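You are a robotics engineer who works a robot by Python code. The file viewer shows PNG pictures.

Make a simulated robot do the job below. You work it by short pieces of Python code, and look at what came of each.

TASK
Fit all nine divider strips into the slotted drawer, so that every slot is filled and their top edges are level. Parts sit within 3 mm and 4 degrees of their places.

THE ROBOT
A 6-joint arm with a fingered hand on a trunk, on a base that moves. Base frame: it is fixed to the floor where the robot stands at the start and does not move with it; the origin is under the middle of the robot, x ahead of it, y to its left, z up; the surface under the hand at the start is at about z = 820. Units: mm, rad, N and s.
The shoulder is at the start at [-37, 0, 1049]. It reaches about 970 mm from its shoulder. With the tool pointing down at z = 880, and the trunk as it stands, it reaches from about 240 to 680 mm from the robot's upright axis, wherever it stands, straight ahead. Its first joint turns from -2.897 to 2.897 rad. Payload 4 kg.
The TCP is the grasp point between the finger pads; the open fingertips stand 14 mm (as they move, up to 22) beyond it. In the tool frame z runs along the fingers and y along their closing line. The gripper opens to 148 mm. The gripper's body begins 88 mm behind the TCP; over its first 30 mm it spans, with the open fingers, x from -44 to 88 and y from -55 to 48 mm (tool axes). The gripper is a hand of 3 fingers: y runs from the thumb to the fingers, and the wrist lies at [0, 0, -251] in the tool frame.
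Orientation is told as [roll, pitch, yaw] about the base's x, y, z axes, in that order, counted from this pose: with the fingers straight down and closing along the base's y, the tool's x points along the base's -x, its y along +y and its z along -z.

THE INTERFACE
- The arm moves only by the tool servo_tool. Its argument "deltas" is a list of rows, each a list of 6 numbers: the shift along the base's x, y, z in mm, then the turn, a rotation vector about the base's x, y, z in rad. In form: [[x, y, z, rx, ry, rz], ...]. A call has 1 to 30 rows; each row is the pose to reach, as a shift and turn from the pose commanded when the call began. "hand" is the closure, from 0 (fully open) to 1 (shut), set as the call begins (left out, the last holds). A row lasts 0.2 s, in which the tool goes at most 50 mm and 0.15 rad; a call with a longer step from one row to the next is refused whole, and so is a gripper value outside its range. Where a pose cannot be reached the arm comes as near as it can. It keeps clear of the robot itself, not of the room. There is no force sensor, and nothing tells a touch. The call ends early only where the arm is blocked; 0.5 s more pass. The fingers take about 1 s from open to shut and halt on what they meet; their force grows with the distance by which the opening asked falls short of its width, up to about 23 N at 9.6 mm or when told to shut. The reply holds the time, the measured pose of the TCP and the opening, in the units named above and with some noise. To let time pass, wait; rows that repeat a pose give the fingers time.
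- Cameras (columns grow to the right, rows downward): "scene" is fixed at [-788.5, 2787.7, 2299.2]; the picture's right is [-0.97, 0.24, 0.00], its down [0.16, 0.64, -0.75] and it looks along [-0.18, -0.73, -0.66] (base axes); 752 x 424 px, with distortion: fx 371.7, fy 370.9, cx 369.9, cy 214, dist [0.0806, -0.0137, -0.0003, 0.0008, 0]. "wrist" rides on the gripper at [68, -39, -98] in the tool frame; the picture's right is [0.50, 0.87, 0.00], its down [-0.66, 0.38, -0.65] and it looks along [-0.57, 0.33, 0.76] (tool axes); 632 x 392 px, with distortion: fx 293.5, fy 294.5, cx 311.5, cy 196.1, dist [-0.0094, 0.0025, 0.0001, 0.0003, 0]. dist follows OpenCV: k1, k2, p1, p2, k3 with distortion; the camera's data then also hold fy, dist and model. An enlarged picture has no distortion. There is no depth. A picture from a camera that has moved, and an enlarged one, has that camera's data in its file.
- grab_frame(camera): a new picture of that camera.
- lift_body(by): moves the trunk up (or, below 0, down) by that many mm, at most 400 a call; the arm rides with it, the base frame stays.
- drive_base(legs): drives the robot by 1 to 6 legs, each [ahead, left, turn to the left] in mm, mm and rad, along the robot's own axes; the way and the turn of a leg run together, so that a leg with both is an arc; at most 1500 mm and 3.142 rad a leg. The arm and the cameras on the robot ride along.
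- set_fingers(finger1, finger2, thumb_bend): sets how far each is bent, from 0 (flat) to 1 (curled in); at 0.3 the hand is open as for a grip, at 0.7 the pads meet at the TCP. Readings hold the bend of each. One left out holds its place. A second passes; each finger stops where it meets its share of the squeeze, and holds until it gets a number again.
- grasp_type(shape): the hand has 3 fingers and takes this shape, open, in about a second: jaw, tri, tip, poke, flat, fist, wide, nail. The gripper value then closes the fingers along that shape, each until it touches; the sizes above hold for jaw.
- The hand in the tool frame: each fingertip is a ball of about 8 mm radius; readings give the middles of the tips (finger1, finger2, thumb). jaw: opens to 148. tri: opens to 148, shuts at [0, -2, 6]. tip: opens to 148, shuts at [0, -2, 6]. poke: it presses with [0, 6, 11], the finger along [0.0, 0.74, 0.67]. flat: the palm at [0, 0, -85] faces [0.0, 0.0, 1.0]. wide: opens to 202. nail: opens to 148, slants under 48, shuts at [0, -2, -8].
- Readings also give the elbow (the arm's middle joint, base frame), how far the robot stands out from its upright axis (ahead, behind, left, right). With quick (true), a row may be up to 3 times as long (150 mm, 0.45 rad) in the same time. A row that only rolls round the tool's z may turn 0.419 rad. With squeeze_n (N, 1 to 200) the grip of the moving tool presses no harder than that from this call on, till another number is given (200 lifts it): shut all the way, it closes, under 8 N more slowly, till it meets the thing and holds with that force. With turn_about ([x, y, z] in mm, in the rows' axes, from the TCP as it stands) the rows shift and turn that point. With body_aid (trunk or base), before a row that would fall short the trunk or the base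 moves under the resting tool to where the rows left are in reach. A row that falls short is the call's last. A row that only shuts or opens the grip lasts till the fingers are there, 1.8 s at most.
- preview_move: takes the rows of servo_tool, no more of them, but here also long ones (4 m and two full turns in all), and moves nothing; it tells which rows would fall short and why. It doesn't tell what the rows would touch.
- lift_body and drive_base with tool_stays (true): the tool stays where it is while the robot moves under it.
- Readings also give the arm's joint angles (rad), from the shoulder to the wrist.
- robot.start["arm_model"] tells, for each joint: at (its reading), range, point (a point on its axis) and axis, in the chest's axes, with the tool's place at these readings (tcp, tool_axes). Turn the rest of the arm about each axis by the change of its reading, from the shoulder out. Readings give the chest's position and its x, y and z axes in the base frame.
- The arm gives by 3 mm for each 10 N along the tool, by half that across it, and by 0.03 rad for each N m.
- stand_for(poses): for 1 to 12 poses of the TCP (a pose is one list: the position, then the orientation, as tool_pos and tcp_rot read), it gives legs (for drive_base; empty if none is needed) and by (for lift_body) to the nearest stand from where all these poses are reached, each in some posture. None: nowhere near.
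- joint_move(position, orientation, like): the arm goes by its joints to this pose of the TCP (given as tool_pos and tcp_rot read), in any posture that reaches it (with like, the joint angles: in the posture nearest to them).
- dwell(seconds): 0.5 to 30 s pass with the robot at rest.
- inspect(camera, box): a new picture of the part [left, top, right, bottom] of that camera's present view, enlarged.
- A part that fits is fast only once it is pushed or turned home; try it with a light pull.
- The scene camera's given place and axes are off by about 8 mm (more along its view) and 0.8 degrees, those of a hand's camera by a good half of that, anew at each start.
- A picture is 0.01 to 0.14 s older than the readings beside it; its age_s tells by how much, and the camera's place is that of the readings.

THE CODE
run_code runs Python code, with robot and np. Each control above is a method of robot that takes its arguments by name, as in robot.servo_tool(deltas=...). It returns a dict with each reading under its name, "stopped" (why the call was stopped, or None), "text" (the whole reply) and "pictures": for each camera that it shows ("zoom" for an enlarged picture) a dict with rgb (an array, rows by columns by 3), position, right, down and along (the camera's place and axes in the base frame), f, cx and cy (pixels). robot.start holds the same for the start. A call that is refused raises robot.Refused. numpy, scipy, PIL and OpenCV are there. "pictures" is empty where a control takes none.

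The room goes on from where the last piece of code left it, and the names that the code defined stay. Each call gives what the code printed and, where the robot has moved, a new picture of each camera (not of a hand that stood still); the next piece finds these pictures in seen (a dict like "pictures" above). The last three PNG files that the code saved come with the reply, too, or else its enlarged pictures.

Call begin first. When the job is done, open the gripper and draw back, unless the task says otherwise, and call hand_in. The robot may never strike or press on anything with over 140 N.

Request:
begin()

```text
The code runs in /workdir/runs/start0.
t: 0.0
tool_pos: [303.9, 166.3, 1147.7]
tcp_rot: [0.0, 0.001, -0.001]
width: 148.0
shape: jaw
bend: [0.3, 0.3, 0.3]
fingertips: [[71.2, 41.1, 5.0], [-71.3, 41.0, 5.9], [0.5, -82.0, 5.0]]
joint angles: [-0.545, -0.175, 0.0, 1.768, -0.094, 1.395, -1.016]
elbow: [6.7, -13.4, 1420.6]
trunk travel left (down, up): [-200.0, 117.0]
robot x, y, heading: [0.7, 0.9, -0.005]
stands out: [386.0, 309.0, 356.0, 260.0]
chest position: [-67.1, 0.2, 1054.1]
chest axes: [[0.9839, 0.0, -0.1789], [0.0, 1.0, 0.0], [0.1789, 0.0, 0.9839]]
at 0 s; pictures: scene, wrist
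```

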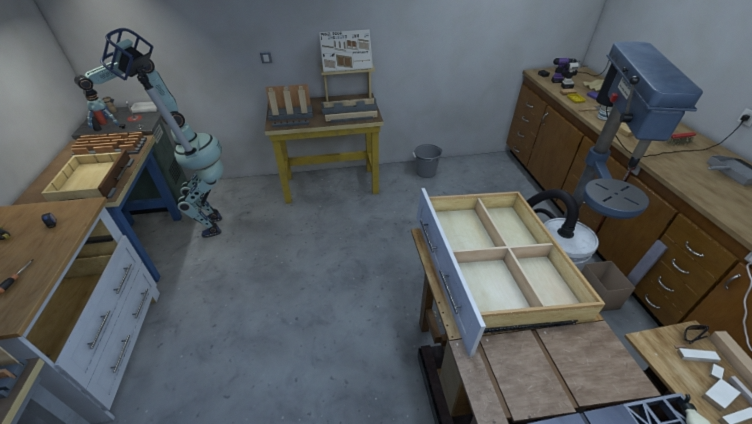

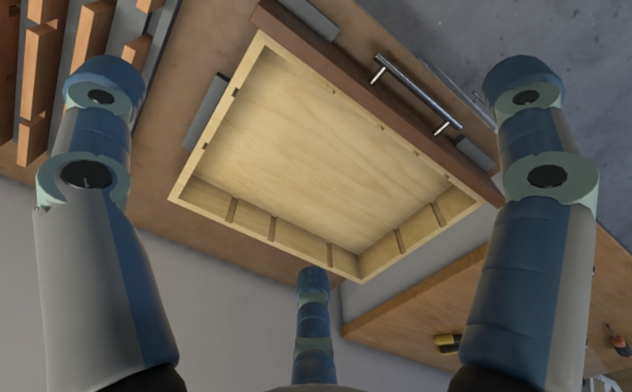

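```python
import json, time
print({k:v for k,v in robot.start.items() if k not in ('pictures','text')})
from PIL import Image
def save(p,name):
    Image.fromarray(p['rgb']).save(name)
r=robot.inspect(camera='scene',box=[30,90,190,210]); save(r['pictures']['zoom'],'a.png'); print({k:v for k,v in r['pictures']['zoom'].items() if k!='rgb'}, r['pictures']['zoom']['rgb'].shape)
r=robot.inspect(camera='scene',box=[255,20,395,140]); save(r['pictures']['zoom'],'b.png')
r=robot.inspect(camera='scene',box=[310,25,380,75]); save(r['pictures']['zoom'],'c.png')
```

```text
{'stopped': None, 't': 0.0, 'tool_pos': [303.9, 166.3, 1147.7], 'tcp_rot': [0.0, 0.001, -0.001], 'width': 148.0, 'shape': 'jaw', 'bend': [0.3, 0.3, 0.3], 'fingertips': [[71.2, 41.1, 5.0], [-71.3, 41.0, 5.9], [0.5, -82.0, 5.0]], 'joint angles': [-0.545, -0.175, 0.0, 1.768, -0.094, 1.395, -1.016], 'elbow': [6.7, -13.4, 1420.6], 'trunk travel left (down, up)': [-200.0, 117.0], 'robot x, y, heading': [0.7, 0.9, -0.005], 'stands out': [386.0, 309.0, 356.0, 260.0], 'chest position': [-67.1, 0.2, 1054.1], 'chest axes': [[0.9839, 0.0, -0.1789], [0.0, 1.0, 0.0], [0.1789, 0.0, 0.9839]], 'arm_model': {'at': [-0.54507, -0.17453, 0.0, 1.76732, -0.09442, 1.39504, -1.01648], 'range': [[-2.86234, 2.86234], [-1.46608, 2.05949], [0.0, 0.0], [0.03491, 2.56563], [-2.86234, 2.86234], [-2.00713, 2.00713], [-3.00197, 3.00197]], 'point': [[30.0, 0.0, -167.5], [30.0, 0.0, 0.0], [13.3, -10.1, 110.6], [6.4, -14.3, 375.3], [101.7, 43.5, 410.9], [302.6, 165.3, 405.7], [315.1, 165.3, 336.9]], 'axis': [[0.0, 0.0, -1.0], [-0.5185, 0.8551, 0.0], [0.0, 0.0, 0.0], [-0.5185, 0.8551, 0.0], [0.8549, 0.5183, -0.022], [-0.5179, 0.8502, -0.0942], [0.1792, 0.0002, -0.9838]], 'slides': [False, False, False, False, False, False, False], 'tcp': [347.5, 165.3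, 159.1], 'tool_axes': [[-0.9838, -0.0001, -0.1792], [-0.0001, 1.0, 0.0001], [0.1792, 0.0002, -0.9838]]}}
{'position': array([-788.5, 2787.7, 2299.2]), 'right': array([-0.9705,  0.2411,  0.    ]), 'down': array([ 0.1589,  0.6397, -0.752 ]), 'along': array([-0.1813, -0.7298, -0.6592]), 'f': 1330.5, 'cx': 1269.0, 'cy': 433.9, 'age_s': 0.095} (421, 752, 3)
at 0 s; pictures: a.png, b.png, c.png
```

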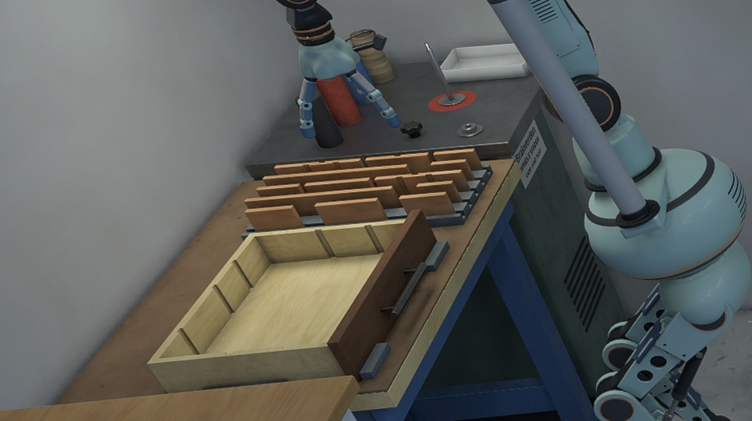

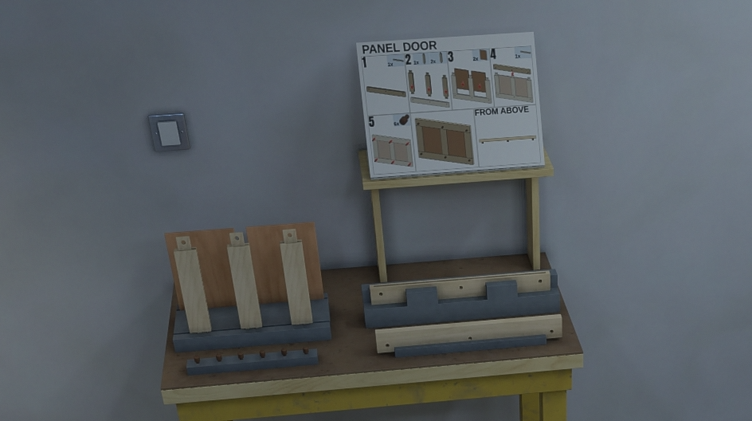

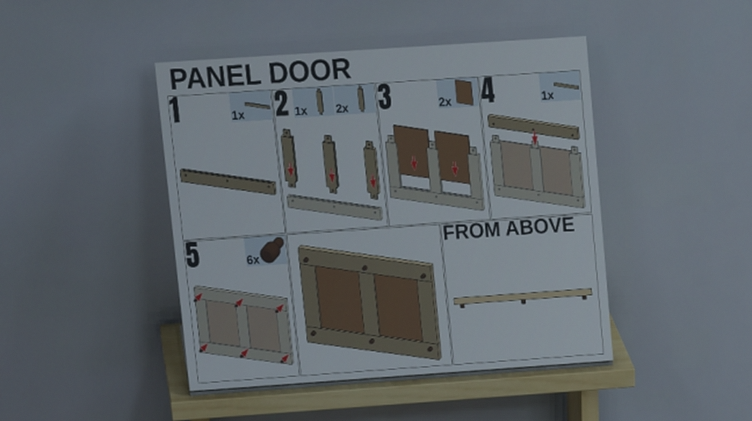

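```python
r=robot.inspect(camera='scene',box=[68,125,152,165]); save(r['pictures']['zoom'],'a.png')
r=robot.inspect(camera='scene',box=[38,140,134,204]); save(r['pictures']['zoom'],'b.png')
r=robot.inspect(camera='wrist',box=[150,10,510,300]); save(r['pictures']['zoom'],'c.png')
print({k:v for k,v in robot.start['pictures']['wrist'].items() if k!='rgb'})
print({k:v for k,v in r['pictures']['zoom'].items() if k!='rgb'})
print(robot.start['text'])
```

```text
{'position': array([ 235.6,  127. , 1245.5]), 'right': array([-0.5008,  0.8656,  0.0016]), 'down': array([0.6562, 0.3785, 0.6529]), 'along': array([ 0.5645,  0.328 , -0.7574]), 'f': 293.5, 'cx': 311.5, 'cy': 196.1, 'fy': 294.5, 'dist': array([-0.0094,  0.0025,  0.0001,  0.0003,  0.    ]), 'model': 'radial', 'age_s': 0.081}
{'position': array([ 235.6,  127. , 1245.5]), 'right': array([-0.5008,  0.8656,  0.0016]), 'down': array([0.6562, 0.3785, 0.6529]), 'along': array([ 0.5645,  0.328 , -0.7574]), 'f': 393.4, 'cx': 291.0, 'cy': 250.0, 'age_s': 0.081}
t: 0.0
tool_pos: [303.9, 166.3, 1147.7]
tcp_rot: [0.0, 0.001, -0.001]
width: 148.0
shape: jaw
bend: [0.3, 0.3, 0.3]
fingertips: [[71.2, 41.1, 5.0], [-71.3, 41.0, 5.9], [0.5, -82.0, 5.0]]
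joint angles: [-0.545, -0.175, 0.0, 1.768, -0.094, 1.395, -1.016]
elbow: [6.7, -13.4, 1420.6]
trunk travel left (down, up): [-200.0, 117.0]
robot x, y, heading: [0.7, 0.9, -0.005]
stands out: [386.0, 309.0, 356.0, 260.0]
chest position: [-67.1, 0.2, 1054.1]
chest axes: [[0.9839, 0.0, -0.1789], [0.0, 1.0, 0.0], [0.1789, 0.0, 0.9839]]
at 0 s; pictures: a.png, b.png, c.png
```

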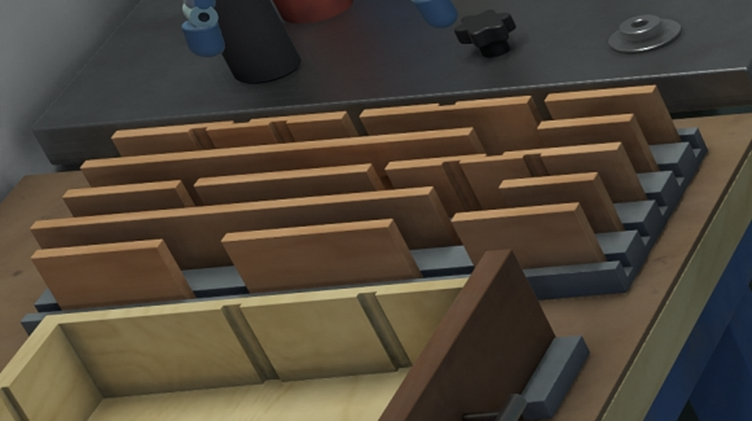

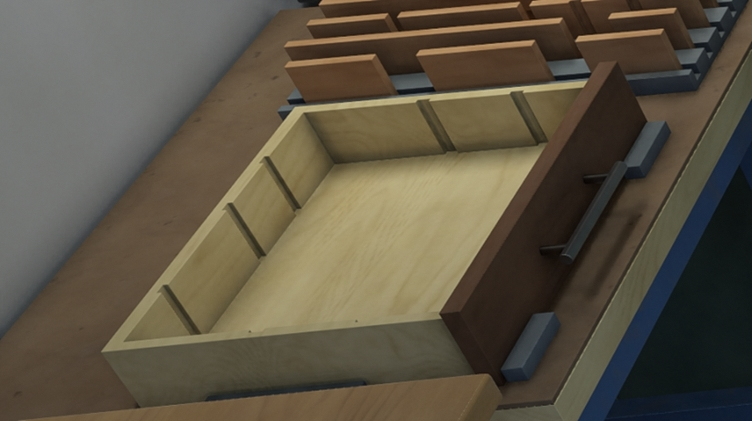

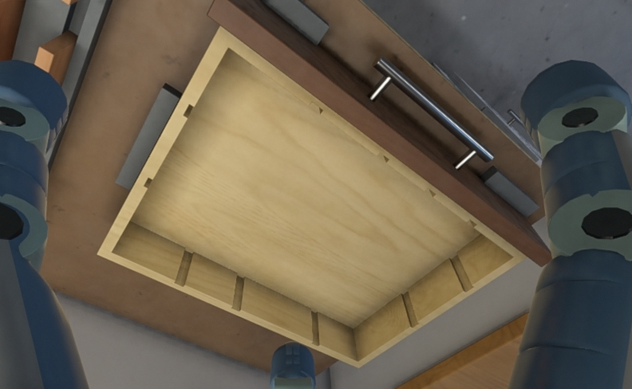

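```python
import cv2, pickle
from scipy.spatial.transform import Rotation as Rot
R0=np.diag([-1.,1,-1])
def rpy2R(r): return Rot.from_euler('xyz',r).as_matrix()@R0
def R2rpy(R): return Rot.from_matrix(R@R0.T).as_euler('xyz')
class S: pass
st=S()
st.last=robot.start
st.p=np.array(robot.start['tool_pos']); st.R=rpy2R([0,0,0])
def show(r):
    print({k:r.get(k) for k in ('stopped','t','tool_pos','tcp_rot','width','joint angles')})
def ray(pic,u,v):
    if 'dist' in pic:
        K=np.array([[pic['f'],0,pic['cx']],[0,pic.get('fy',pic['f']),pic['cy']],[0,0,1]])
        x,y=cv2.undistortPoints(np.array([[[u,v]]],float),K,np.array(pic['dist'],float))[0,0]
    else:
        x=(u-pic['cx'])/pic['f']; y=(v-pic['cy'])/pic['f']
    d=x*np.array(pic['right'])+y*np.array(pic['down'])+np.array(pic['along'])
    return np.array(pic['position']),d/np.linalg.norm(d)
def onz(pic,u,v,z):
    o,d=ray(pic,u,v); return o+d*(z-o[2])/d[2]
def proj(pic,P):
    P=np.asarray(P,float); q=P-np.array(pic['position'])
    X=q@np.array(pic['right']); Y=q@np.array(pic['down']); Z=q@np.array(pic['along'])
    Z=np.where(Z>1,Z,np.nan)
    x=X/Z; y=Y/Z
    if 'dist' in pic:
        k1,k2,p1,p2,k3=pic['dist']; r2=x*x+y*y; g=1+k1*r2+k2*r2*r2+k3*r2**3
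        x,y=x*g+2*p1*x*y+p2*(r2+2*x*x), y*g+p1*(r2+2*y*y)+2*p2*x*y
    return np.stack([pic['f']*x+pic['cx'],pic.get('fy',pic['f'])*y+pic['cy']],-1)
def topview(pic,z,xr,yr,s=2,grid=50):
    # picture up = +x, left = +y
    xs=np.arange(xr[1],xr[0],-1/s); ys=np.arange(yr[1],yr[0],-1/s)
    Y,X=np.meshgrid(ys,xs); P=np.stack([X,Y,np.full_like(X,z)],-1)
    uv=np.nan_to_num(proj(pic,P),nan=-10).astype(np.float32)
    im=cv2.remap(pic['rgb'],uv[...,0],uv[...,1],cv2.INTER_CUBIC)
    if grid:
        for x in np.arange(np.ceil(xr[0]/grid)*grid,xr[1],grid):
            r=int(round((xr[1]-x)*s)); cv2.line(im,(0,r),(8,r),(0,255,255),1); cv2.putText(im,str(int(x)),(10,r+4),0,0.4,(0,255,255),1)
        for y in np.arange(np.ceil(yr[0]/grid)*grid,yr[1],grid):
            c=int(round((yr[1]-y)*s)); cv2.line(im,(c,0),(c,8),(0,255,255),1); cv2.putText(im,str(int(y)),(c-12,20),0,0.4,(0,255,255),1)
    return im
def sv(im,name): Image.fromarray(im).save(name)
sv(topview(robot.start['pictures']['wrist'],890,(150,750),(-250,550),1.5),'a.png')
print(robot.preview_move(deltas=[[0,-300,0,0,0,0]])['text'])
```

```text
every row is in reach
fingertips at the last pose, as now bent (base frame): [[233.0, -94.0, 1142.0], [375.0, -94.0, 1142.0], [304.0, -217.0, 1142.0]]
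at 0 s; pictures: scene, wrist, a.png
```

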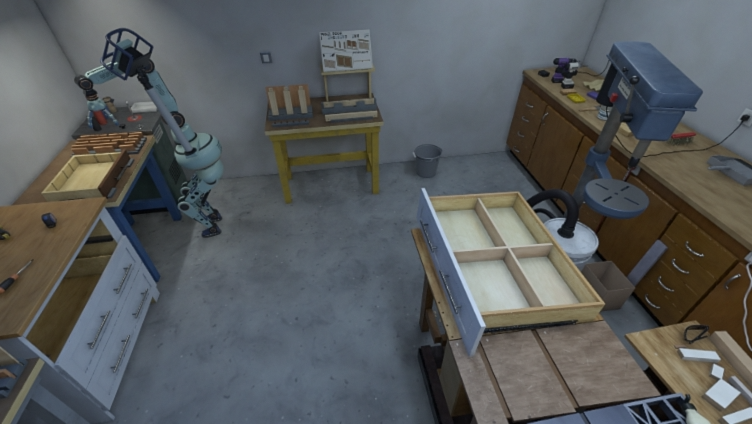

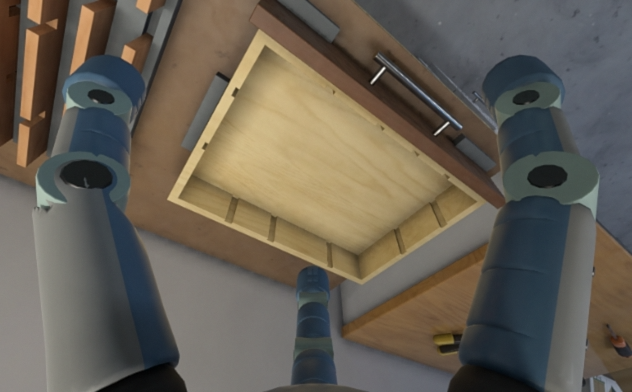

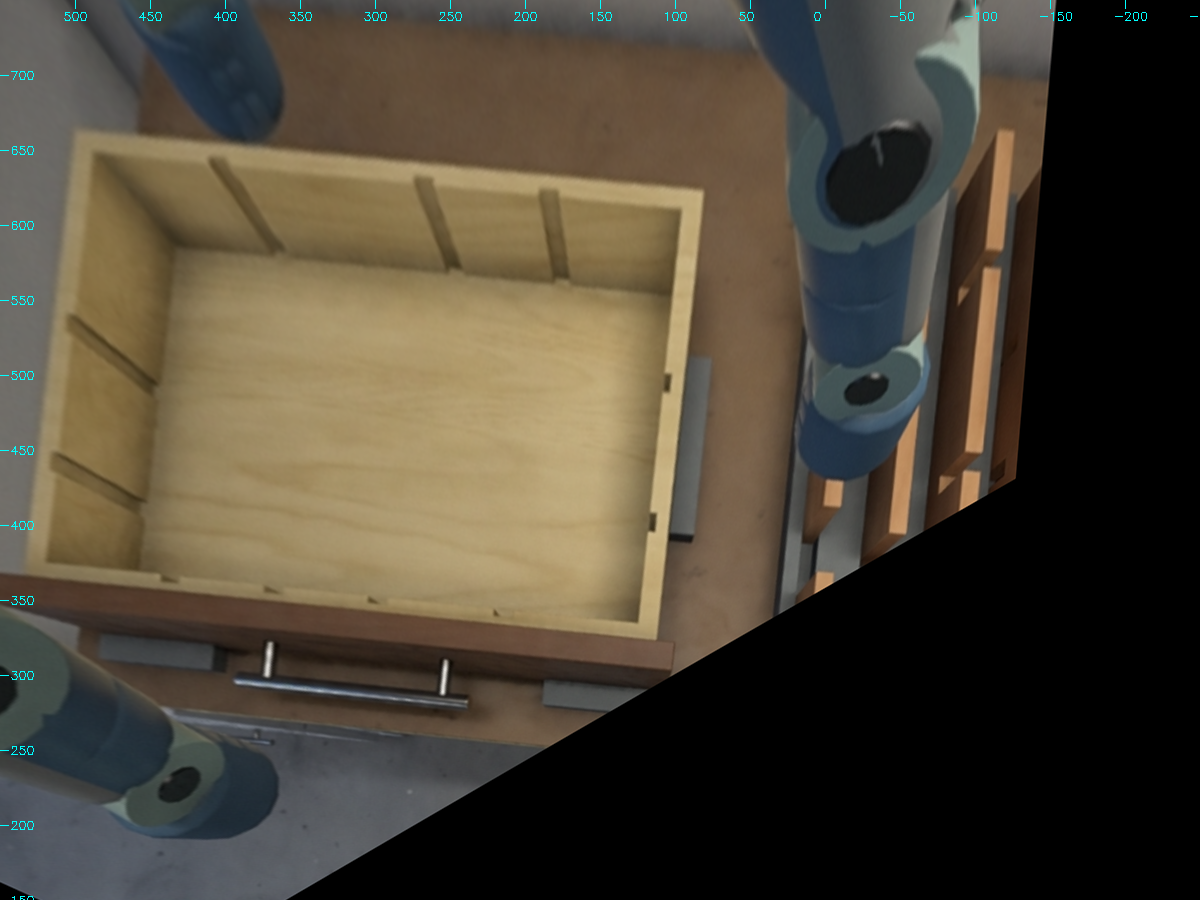

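```python
def rows_to(p,R,step=40,rstep=0.12,minrows=1):
    dp=np.asarray(p,float)-st.p
    rv=Rot.from_matrix(R@st.R.T).as_rotvec()
    n=int(max(minrows,np.ceil(np.linalg.norm(dp)/step),np.ceil(np.linalg.norm(rv)/rstep)))
    return dp,rv,n
def move(p=None,R=None,step=35,rstep=0.11,hand=None,quiet=False,hold=0,**kw):
    p=st.p.copy() if p is None else np.asarray(p,float)
    R=st.R.copy() if R is None else (rpy2R(R) if np.shape(R)==(3,) else R)
    while True:
        dp,rv,n=rows_to(p,R,step,rstep)
        m=min(n,30-hold)
        rows=[list(map(float,np.r_[dp*(i+1)/n,rv*(i+1)/n])) for i in range(m)]
        if m==n: rows+= [rows[-1]]*hold
        a=dict(deltas=rows,**kw)
        if hand is not None: a['hand']=float(hand)
        r=robot.servo_tool(**a)
        st.last=r
        st.p=st.p+dp*m/n; st.R=Rot.from_rotvec(rv*m/n).as_matrix()@st.R
        if r['stopped']:
            print('STOPPED',r['text']); 
            st.p=np.array(r['tool_pos']); st.R=rpy2R(r['tcp_rot'])
            break
        if m==n: break
    if not quiet:
        print('cmd',np.round(st.p,1),np.round(R2rpy(st.R),3),'meas',r['tool_pos'],r['tcp_rot'],'w',r['width'])
    return r
r=move([304,-200,1148])
print(r['text'])
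p1=robot.grab_frame(camera='wrist')['pictures']['wrist']
sv(topview(p1,885,(150,750),(-400,200),2),'a.png')
```

```text
cmd [ 304. -200. 1148.] [0. 0. 0.] meas [303.0, -202.1, 1149.2] [0.004, -0.001, -0.001] w 148.0
t: 2.7
tool_pos: [303.0, -202.1, 1149.2]
tcp_rot: [0.004, -0.001, -0.001]
width: 148.0
shape: jaw
bend: [0.3, 0.3, 0.3]
fingertips: [[71.2, 41.1, 5.0], [-71.3, 41.0, 5.9], [0.5, -82.0, 5.0]]
joint angles: [0.642, -0.12, 0.0, 1.714, 0.112, 1.405, -2.224]
elbow: [25.6, 4.2, 1419.4]
joints allow a turn about the tool's z of: [5.236, -0.698]
trunk travel left (down, up): [-200.0, 117.0]
robot x, y, heading: [0.7, 0.9, -0.005]
stands out: [386.0, 309.0, 356.0, 293.0]
chest position: [-67.0, 0.2, 1054.1]
chest axes: [[0.9839, 0.0, -0.1789], [0.0, 1.0, 0.0], [0.1789, 0.0, 0.9839]]
at 3 s; pictures: scene, wrist, a.png
```

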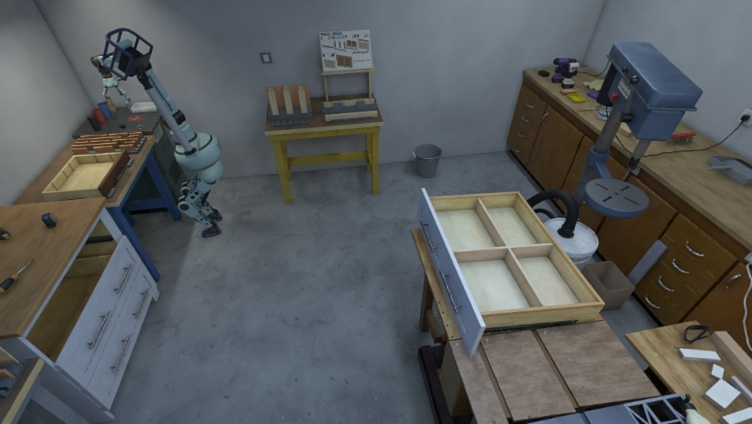

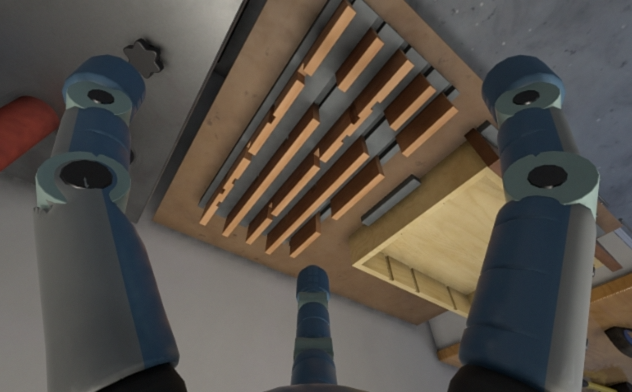

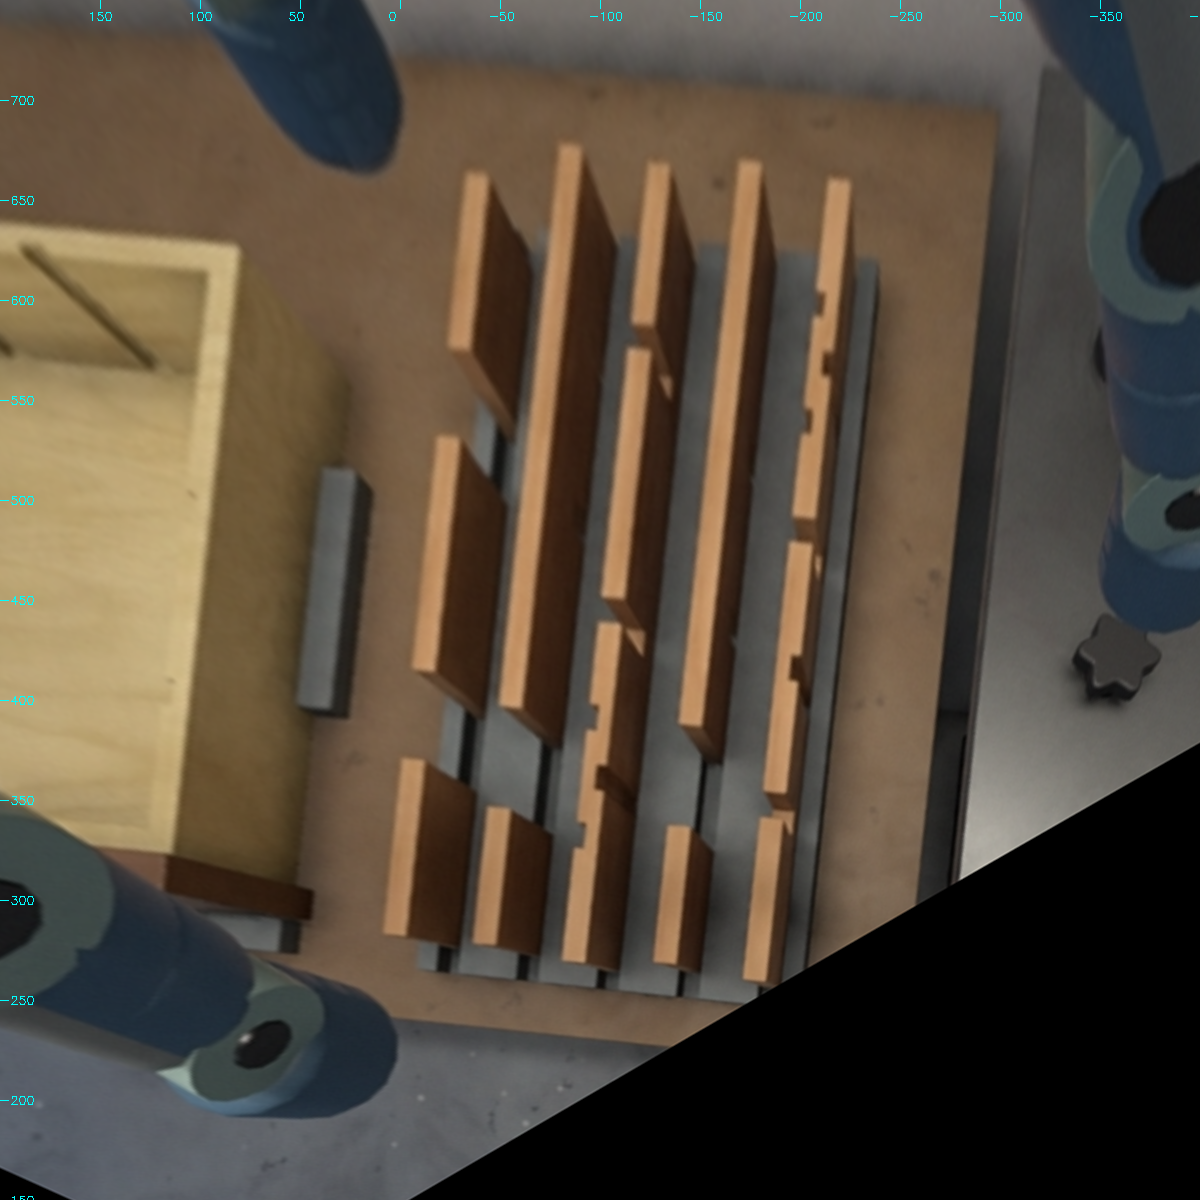

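```python
for i in range(6):
    r=robot.grab_frame(camera='wrist'); p=r['pictures']['wrist']
    print(r.get('tool_pos'),r.get('tcp_rot'),p['position'],p['along'],p['right'])
for i in range(4):
    r=robot.dwell(seconds=0.5); p=robot.grab_frame(camera='wrist')['pictures']['wrist']
    print(r.get('tool_pos'),r.get('tcp_rot'),r['joint angles'],p['position'],p['along'],p['right'])
print(r.keys())
r=robot.grasp_type(shape='wide'); print(r['fingertips'],r['bend'])
save(robot.grab_frame(camera='wrist')['pictures']['wrist'],'a.png')
r=robot.grasp_type(shape='flat'); print(r['fingertips'],r['bend'])
save(robot.grab_frame(camera='wrist')['pictures']['wrist'],'b.png')
r=robot.grasp_type(shape='jaw'); r=robot.set_fingers(finger1=0,finger2=0,thumb_bend=0); print(r['fingertips'],r['bend'])
save(robot.grab_frame(camera='wrist')['pictures']['wrist'],'c.png')
```

```text
None None [ 235.5 -240.9 1245.9] [ 0.5666  0.3296 -0.7551] [-0.5007  0.8656  0.002 ]
None None [ 235.5 -240.9 1245.9] [ 0.5666  0.3296 -0.7551] [-0.5007  0.8656  0.002 ]
None None [ 235.5 -240.9 1245.9] [ 0.5666  0.3296 -0.7551] [-0.5007  0.8656  0.002 ]
None None [ 235.5 -240.9 1245.9] [ 0.5666  0.3296 -0.7551] [-0.5007  0.8656  0.002 ]
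None None [ 235.5 -240.9 1245.9] [ 0.5666  0.3296 -0.7551] [-0.5007  0.8656  0.002 ]
None None [ 235.5 -240.9 1245.9] [ 0.5666  0.3296 -0.7551] [-0.5007  0.8656  0.002 ]
[302.9, -201.6, 1149.2] [0.0, 0.0, -0.001] [0.639, -0.122, 0.0, 1.716, 0.108, 1.403, -2.22] [ 235.  -239.9 1246.2] [ 0.5664  0.3262 -0.7569] [-4.994e-01  8.664e-01 -3.000e-04]
[303.0, -201.6, 1149.2] [0.0, 0.0, -0.001] [0.637, -0.122, 0.0, 1.716, 0.108, 1.403, -2.218] [ 235.  -239.9 1246.2] [ 0.5664  0.3261 -0.7569] [-4.994e-01  8.664e-01 -4.000e-04]
[303.0, -201.6, 1149.2] [0.0, 0.0, -0.001] [0.637, -0.122, 0.0, 1.716, 0.108, 1.403, -2.218] [ 235.  -239.9 1246.2] [ 0.5664  0.3261 -0.7569] [-4.993e-01  8.664e-01 -4.000e-04]
[303.0, -201.6, 1149.2] [0.0, 0.0, -0.001] [0.637, -0.122, 0.0, 1.716, 0.108, 1.403, -2.218] [ 235.  -239.9 1246.2] [ 0.5664  0.3261 -0.7569] [-4.993e-01  8.664e-01 -4.000e-04]
dict_keys(['stopped', 'text', 't', 'tool_pos', 'tcp_rot', 'width', 'shape', 'bend', 'fingertips', 'joint angles', 'elbow', 'trunk travel left (down, up)', 'robot x, y, heading', 'stands out', 'chest position', 'chest axes', 'pictures'])
[[95.2, 54.2, -10.9], [-95.2, 53.9, -10.8], [-0.4, -108.3, -12.6]] [0.06, 0.06, 0.0]
[[15.7, 14.1, 15.4], [-17.9, 10.2, 15.2], [0.1, 28.3, -6.5]] [0.59, 0.59, 0.77]
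[[98.2, 56.1, -12.7], [-96.9, 56.4, -13.5], [-0.2, -112.1, -15.1]] [0.01, 0.0, 0.0]
at 8 s; pictures: scene, wrist, a.png, b.png, c.png
```

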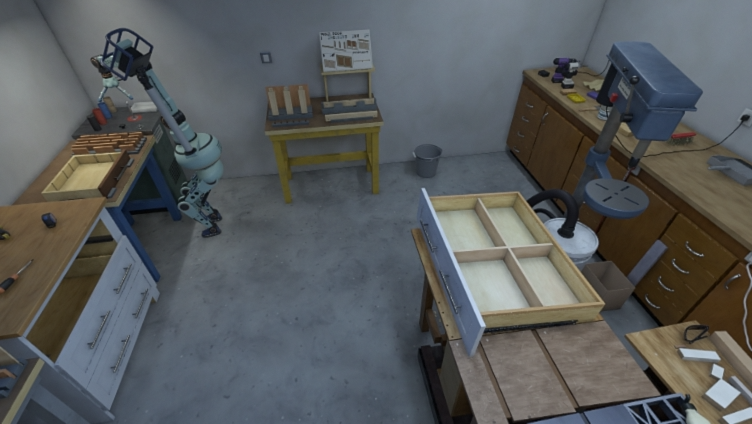

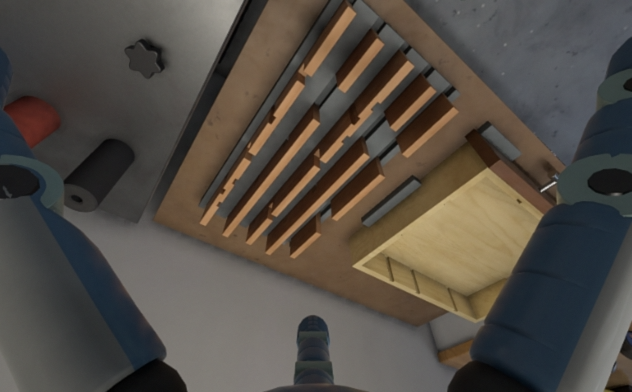

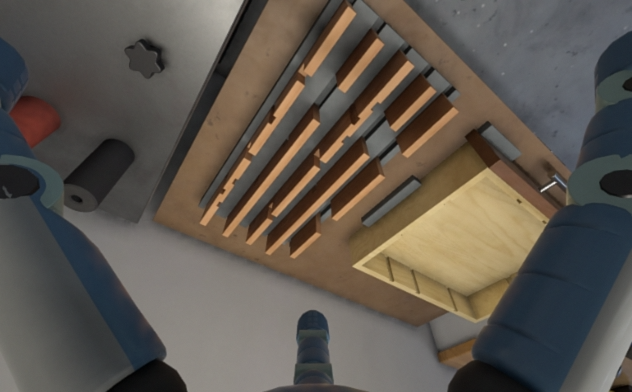

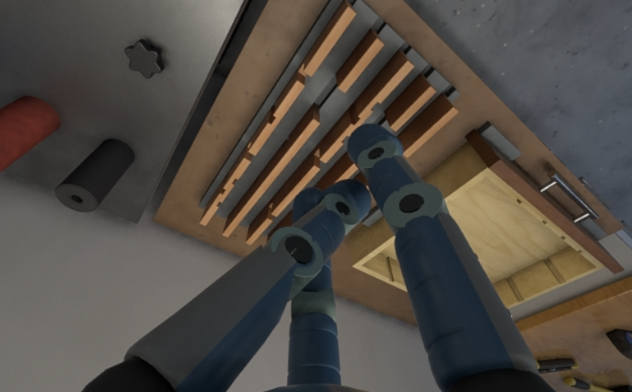

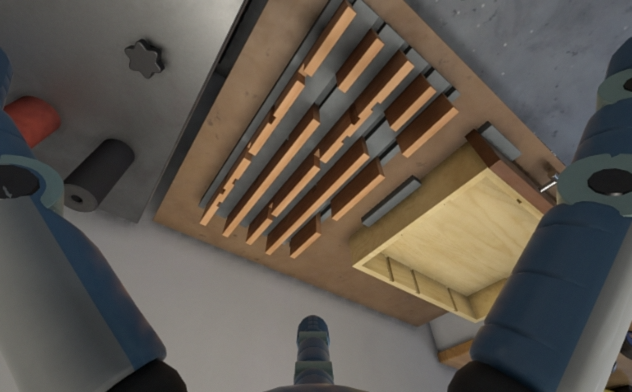

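```python
def mosaic(n=3,box=(0,0,632,392),nx=None,ny=None):
    # pinhole mosaic at n times magnification
    w=632/n*0.94; h=392/n*0.94
    x0,y0,x1,y1=box
    nx=max(1,int(np.ceil((x1-x0-w)/(w*0.96)))+1); ny=max(1,int(np.ceil((y1-y0-h)/(h*0.96)))+1)
    F=293.5*n; CX=(311.5-x0+0.5)*n-0.5; CY=(196.1-y0+0.5)*n-0.5
    W=int((x1-x0)*n); H=int((y1-y0)*n)
    acc=np.zeros((H,W,3),np.float32); wt=np.zeros((H,W),np.float32)
    for yy in np.linspace(y0,max(y0,y1-h),ny):
        for xx in np.linspace(x0,max(x0,x1-w),nx):
            b=[int(round(xx)),int(round(yy)),min(632,int(round(xx+w))),min(392,int(round(yy+h)))]
            z=robot.inspect(camera='wrist',box=b)['pictures']['zoom']
            s=F/z['f']
            M=np.array([[s,0,CX-s*z['cx']],[0,s,CY-s*z['cy']]])
            hh,ww=z['rgb'].shape[:2]
            m=np.minimum(np.minimum(np.arange(ww)+0.,ww-1-np.arange(ww))[None,:],np.minimum(np.arange(hh)+0.,hh-1-np.arange(hh))[:,None]).astype(np.float32)
            m=np.clip(m-1,0,12)
            im=cv2.warpAffine(z['rgb'].astype(np.float32),M,(W,H),flags=cv2.INTER_CUBIC,borderMode=cv2.BORDER_REPLICATE)
            mm=cv2.warpAffine(m,M,(W,H))
            acc+=im*mm[...,None]; wt+=mm
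    out={k:np.array(z[k]) for k in ('position','right','down','along')}
    out.update(rgb=np.clip(acc/np.maximum(wt,1e-6)[...,None],0,255).astype(np.uint8),f=F,cx=CX,cy=CY)
    out['tool_pos']=np.array(st.last['tool_pos']); out['tcp_rot']=np.array(st.last['tcp_rot'])
    return out
def settle(s=0.6):
    st.last=robot.dwell(seconds=s); return st.last
robot.grasp_type(shape='wide')
move([380,-130,1060]); settle()
t0=time.time(); m=mosaic(3); print(time.time()-t0, m['rgb'].shape)
sv(m['rgb'],'a.png')
views=[m]
```

```text
cmd [ 380. -130. 1060.] [0. 0. 0.] meas [380.4, -131.3, 1061.4] [-0.001, 0.002, -0.001] w 198.1
13.944185972213745 (1176, 1896, 3)
at 11 s; pictures: scene, wrist, a.png
```

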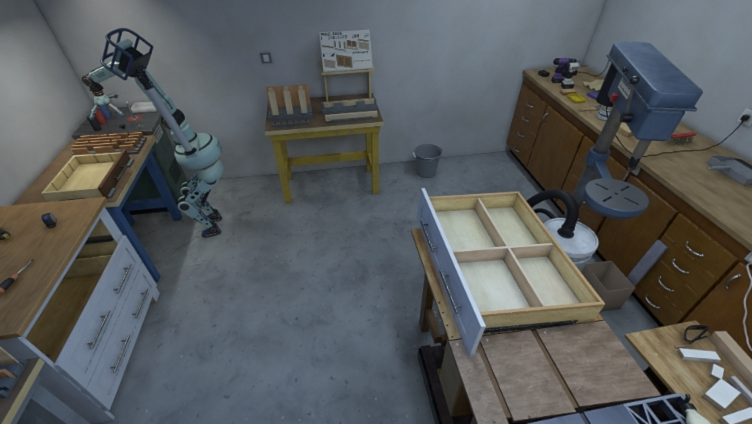

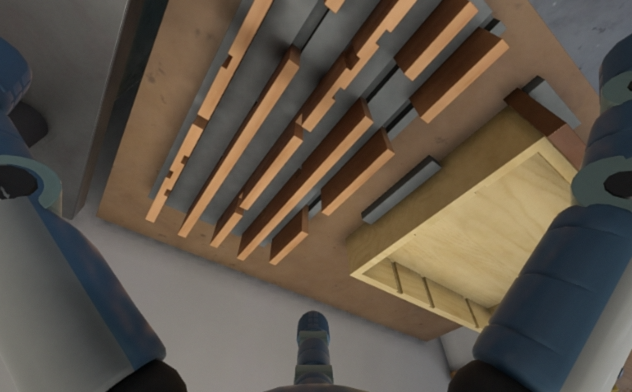

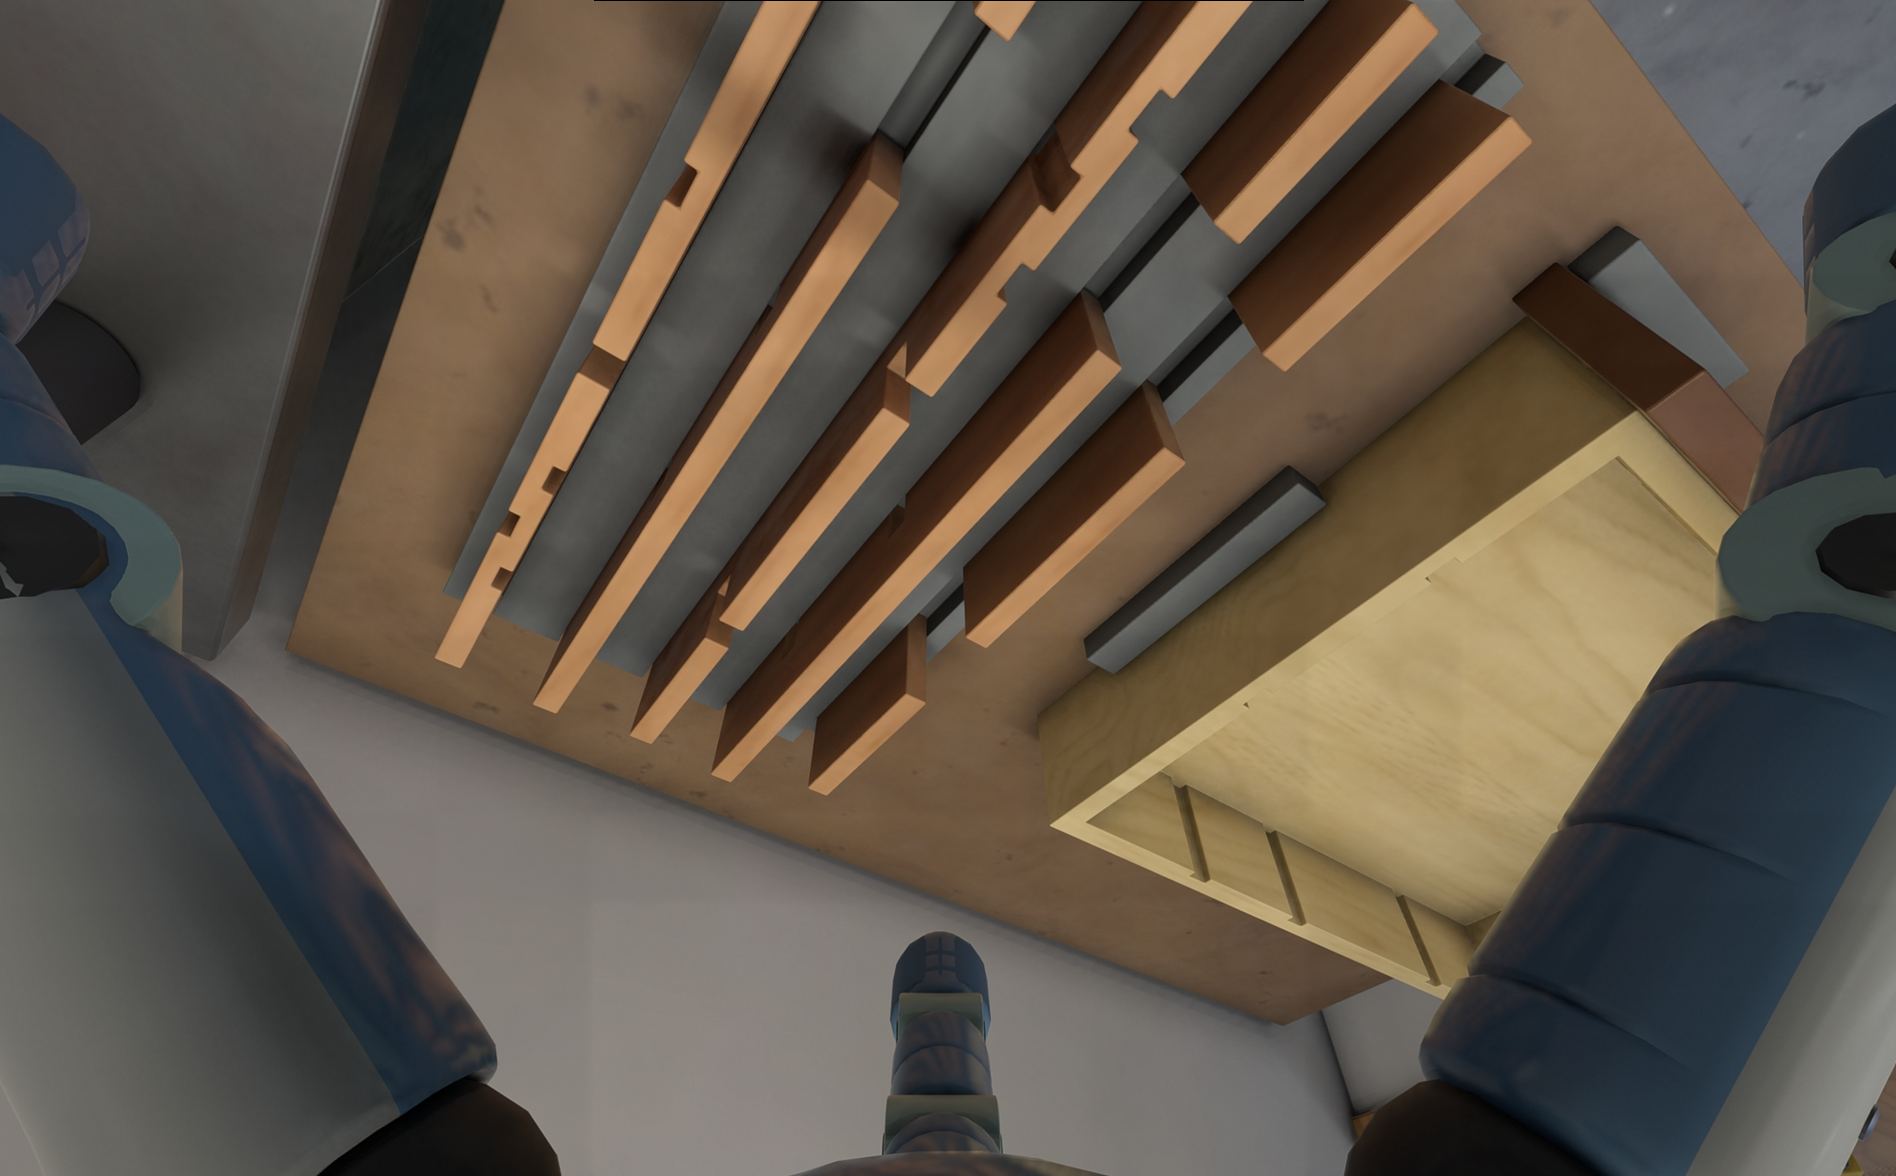

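```python
def prev(p,R):
    R=rpy2R(R) if np.shape(R)==(3,) else R
    dp,rv,n=rows_to(p,R,60,0.3)
    rows=[list(map(float,np.r_[dp*(i+1)/n,rv*(i+1)/n])) for i in range(n)]
    return robot.preview_move(deltas=rows)['text']
def go(p,R,**kw):
    t=prev(p,R)
    if not t.startswith('every row'):
        print('NOT IN REACH',p,t); return None
    return move(p,R,**kw)
def takeview(p,R,n=3):
    r=go(p,R)
    if r is None or r['stopped']: return None
    settle(1.0); m=mosaic(n); m['joints']=st.last['joint angles']; m['chest']=st.last['chest position']; views.append(m); print(len(views)-1,m['tool_pos'],m['tcp_rot'],m['joints'],m['chest']); return m
def sheet(ims,cols=2,w=800):
    ims=[cv2.resize(i,(w,int(w*i.shape[0]/i.shape[1])),interpolation=cv2.INTER_AREA) for i in ims]
    while len(ims)%cols: ims.append(np.zeros_like(ims[0]))
    return np.vstack([np.hstack(ims[i:i+cols]) for i in range(0,len(ims),cols)])
for p,R in [([420,-200,1080],[0,0,0.8]),([400,-40,1090],[0,0,-0.9]),([470,0,1080],[0,0,-1.9]),([520,-40,1080],[0,0,-3.1])]:
    takeview(p,R)
sv(sheet([v['rgb'] for v in views[1:]]),'a.png')
```

```text
cmd [ 420. -200. 1080.] [0.  0.  0.8] meas [418.8, -201.1, 1080.5] [0.002, 0.0, 0.795] w 198.1
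1 [ 421.2 -200.2 1081. ] [0.002 0.001 0.795] [0.468, 0.168, 0.0, 1.52, 0.086, 1.295, -2.85] [-67.1, 0.2, 1054.1]
cmd [ 400.  -40. 1090.] [ 0.   0.  -0.9] meas [398.8, -40.2, 1091.2] [0.003, 0.002, -0.898] w 198.1
2 [ 398.9  -40.4 1091.1] [ 0.001  0.002 -0.897] [0.11, -0.016, 0.0, 1.721, 0.023, 1.257, -0.787] [-67.1, 0.2, 1054.1]
cmd [ 470.    0. 1080.] [ 0.   0.  -1.9] meas [470.0, -2.1, 1080.1] [-0.002, -0.001, -1.898] w 198.1
3 [ 469.7   -2.1 1080. ] [ 0.000e+00 -1.000e-03 -1.894e+00] [0.003, 0.169, 0.0, 1.492, 0.0, 1.3, 0.323] [-67.1, 0.2, 1054.1]
cmd [ 520.  -40. 1080.] [ 0.   0.  -3.1] meas [519.9, -40.0, 1080.5] [-0.005, -0.002, -3.1] w 198.1
4 [ 519.6  -39.9 1080.5] [-5.000e-03 -2.000e-03 -3.097e+00] [0.084, 0.318, 0.0, 1.262, 0.019, 1.384, 1.44] [-67.1, 0.2, 1054.1]
at 26 s; pictures: scene, wrist, a.png
```

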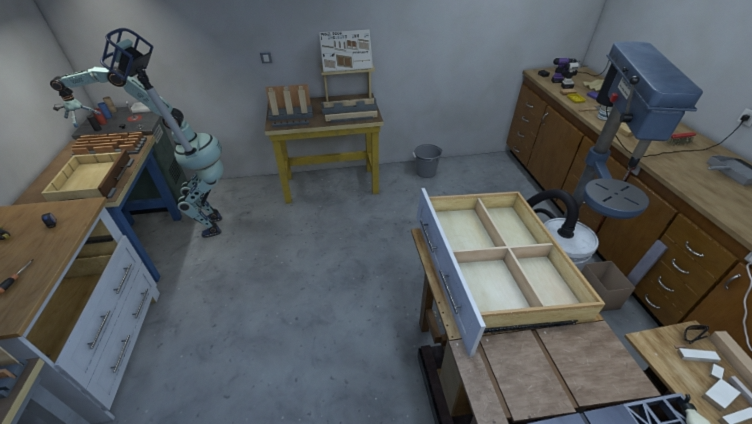

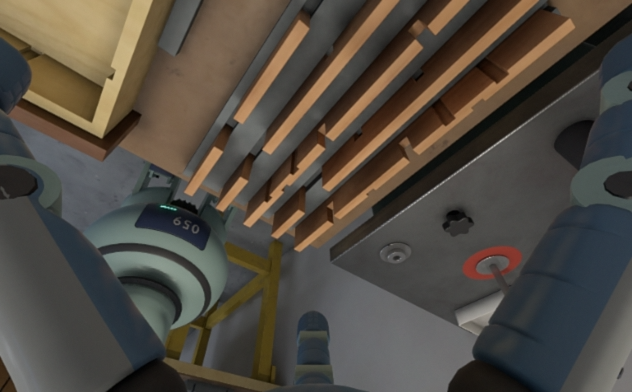

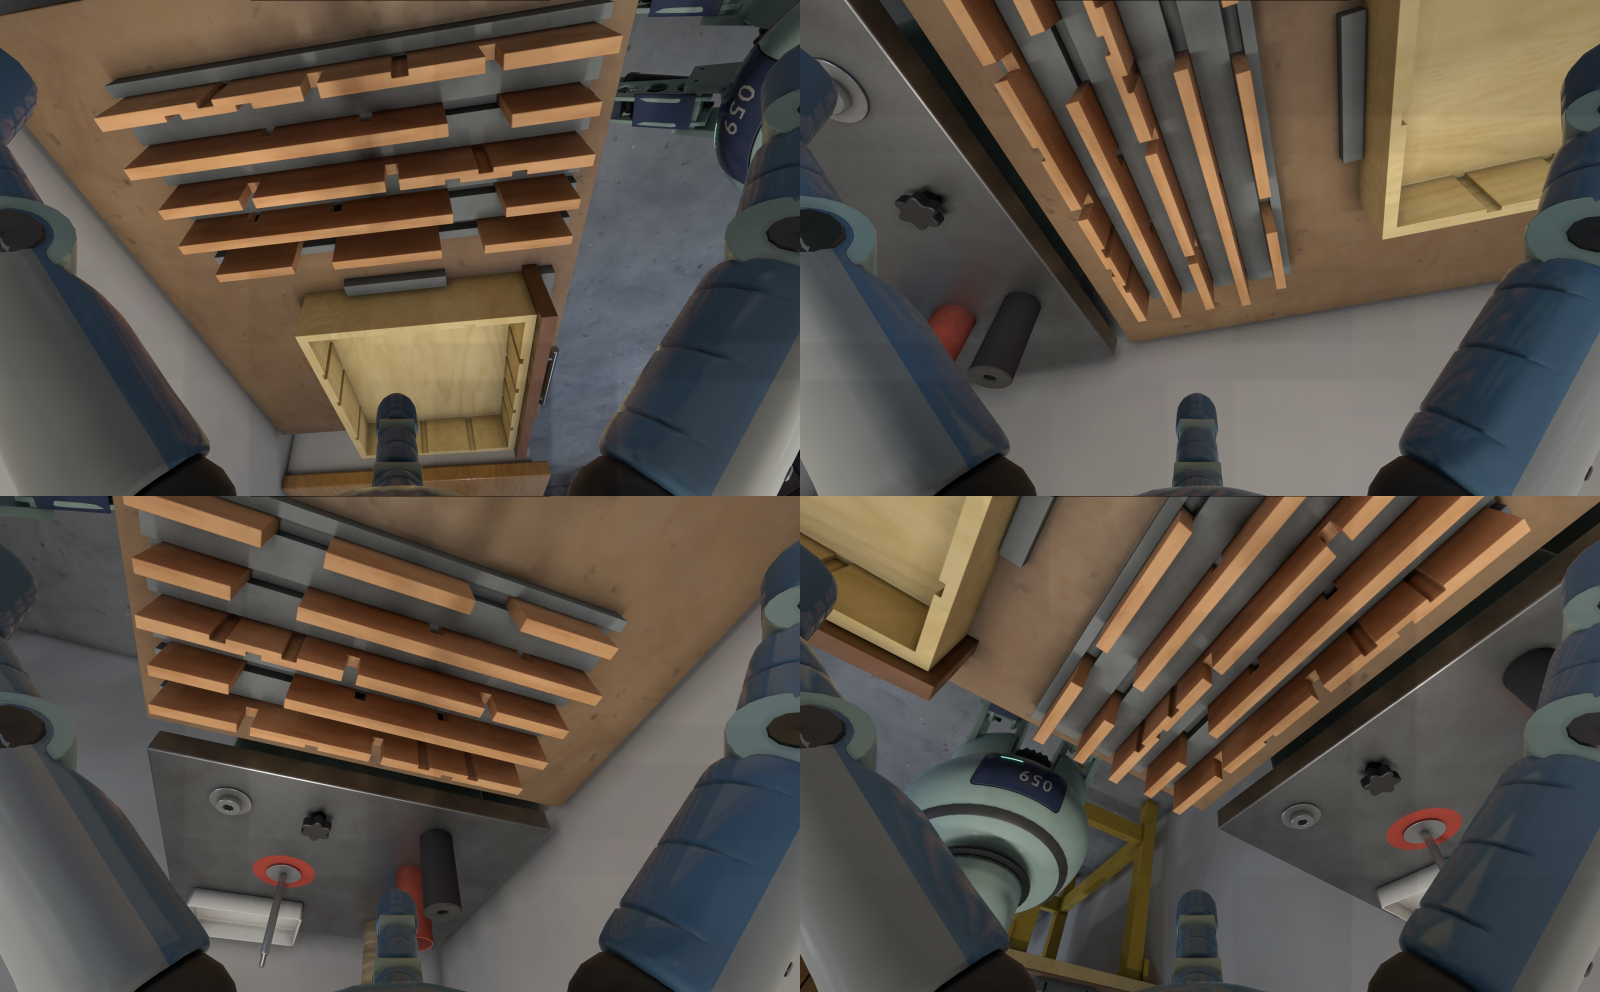

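```python
n0=len(views)
for p,R in [([540,330,1090],[0,0,-3.1]),([470,350,1090],[0,0,-1.67]),([400,250,1090],[0,0,-0.1]),([480,230,1090],[0,0,1.47]),([480,280,1100],[-0.2,0.35,-0.1]),([400,-100,1100],[-0.2,0.35,-0.1])]:
    takeview(p,R)
sv(sheet([v['rgb'] for v in views[n0:]]),'a.png')
pickle.dump(views,open('views.pkl','wb'))
```

```text
NOT IN REACH [540, 330, 1090] would fall short: row 7 (row 7: the arm is stretched; short by 4.0 mm and 0.0 rad; the last pose is in reach with the trunk moved by 100.0 mm; with body_aid the robot looks for a place from which the rows are in reach)
fingertips at the last pose, as now bent (base frame): [[636.0, 278.0, 1102.0], [448.0, 271.0, 1102.0], [535.0, 437.0, 1104.0]]
cmd [ 470.  350. 1090.] [ 0.    0.   -1.67] meas [469.0, 349.8, 1090.8] [0.003, -0.004, -1.667] w 198.1
5 [ 469.7  347.8 1090.2] [ 2.000e-03 -1.000e-03 -1.669e+00] [-0.663, 0.55, 0.0, 0.901, -0.112, 1.55, 0.756] [-67.1, 0.2, 1054.1]
cmd [ 400.  250. 1090.] [ 0.   0.  -0.1] meas [399.9, 248.3, 1090.0] [0.004, 0.0, -0.101] w 198.1
6 [ 399.7  248.6 1090.1] [ 0.004  0.    -0.102] [-0.581, 0.18, 0.0, 1.487, -0.099, 1.323, -0.871] [-67.1, 0.2, 1054.1]
cmd [ 480.  230. 1090.] [0.   0.   1.47] meas [480.7, 228.8, 1091.3] [0.003, -0.002, 1.473] w 198.1
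7 [ 480.6  229.1 1091.7] [1.000e-03 1.000e-03 1.471e+00] [-0.464, 0.356, 0.0, 1.201, -0.08, 1.426, -2.573] [-67.1, 0.2, 1054.1]
NOT IN REACH [480, 280, 1100] would fall short: row 5, 6 (row 5: joint 5 at its end (1 is at the shoulder); short by 6.0 mm and 0.14 rad; the last pose is in reach with the trunk moved by 100.0 mm; with body_aid the robot looks for a place from which the rows are in reach)
fingertips at the last pose, as now bent (base frame): [[397.0, 344.0, 1133.0], [573.0, 325.0, 1068.0], [481.0, 175.0, 1133.0]]
cmd [ 400. -100. 1100.] [-0.2   0.35 -0.1 ] meas [399.1, -101.9, 1100.8] [-0.195, 0.344, -0.098] w 198.1
8 [ 399.4 -101.6 1100.9] [-0.197  0.346 -0.096] [0.129, 0.229, 0.0, 1.405, -0.187, 1.665, -1.627] [-67.1, 0.2, 1054.1]
at 43 s; pictures: scene, wrist, a.png
```

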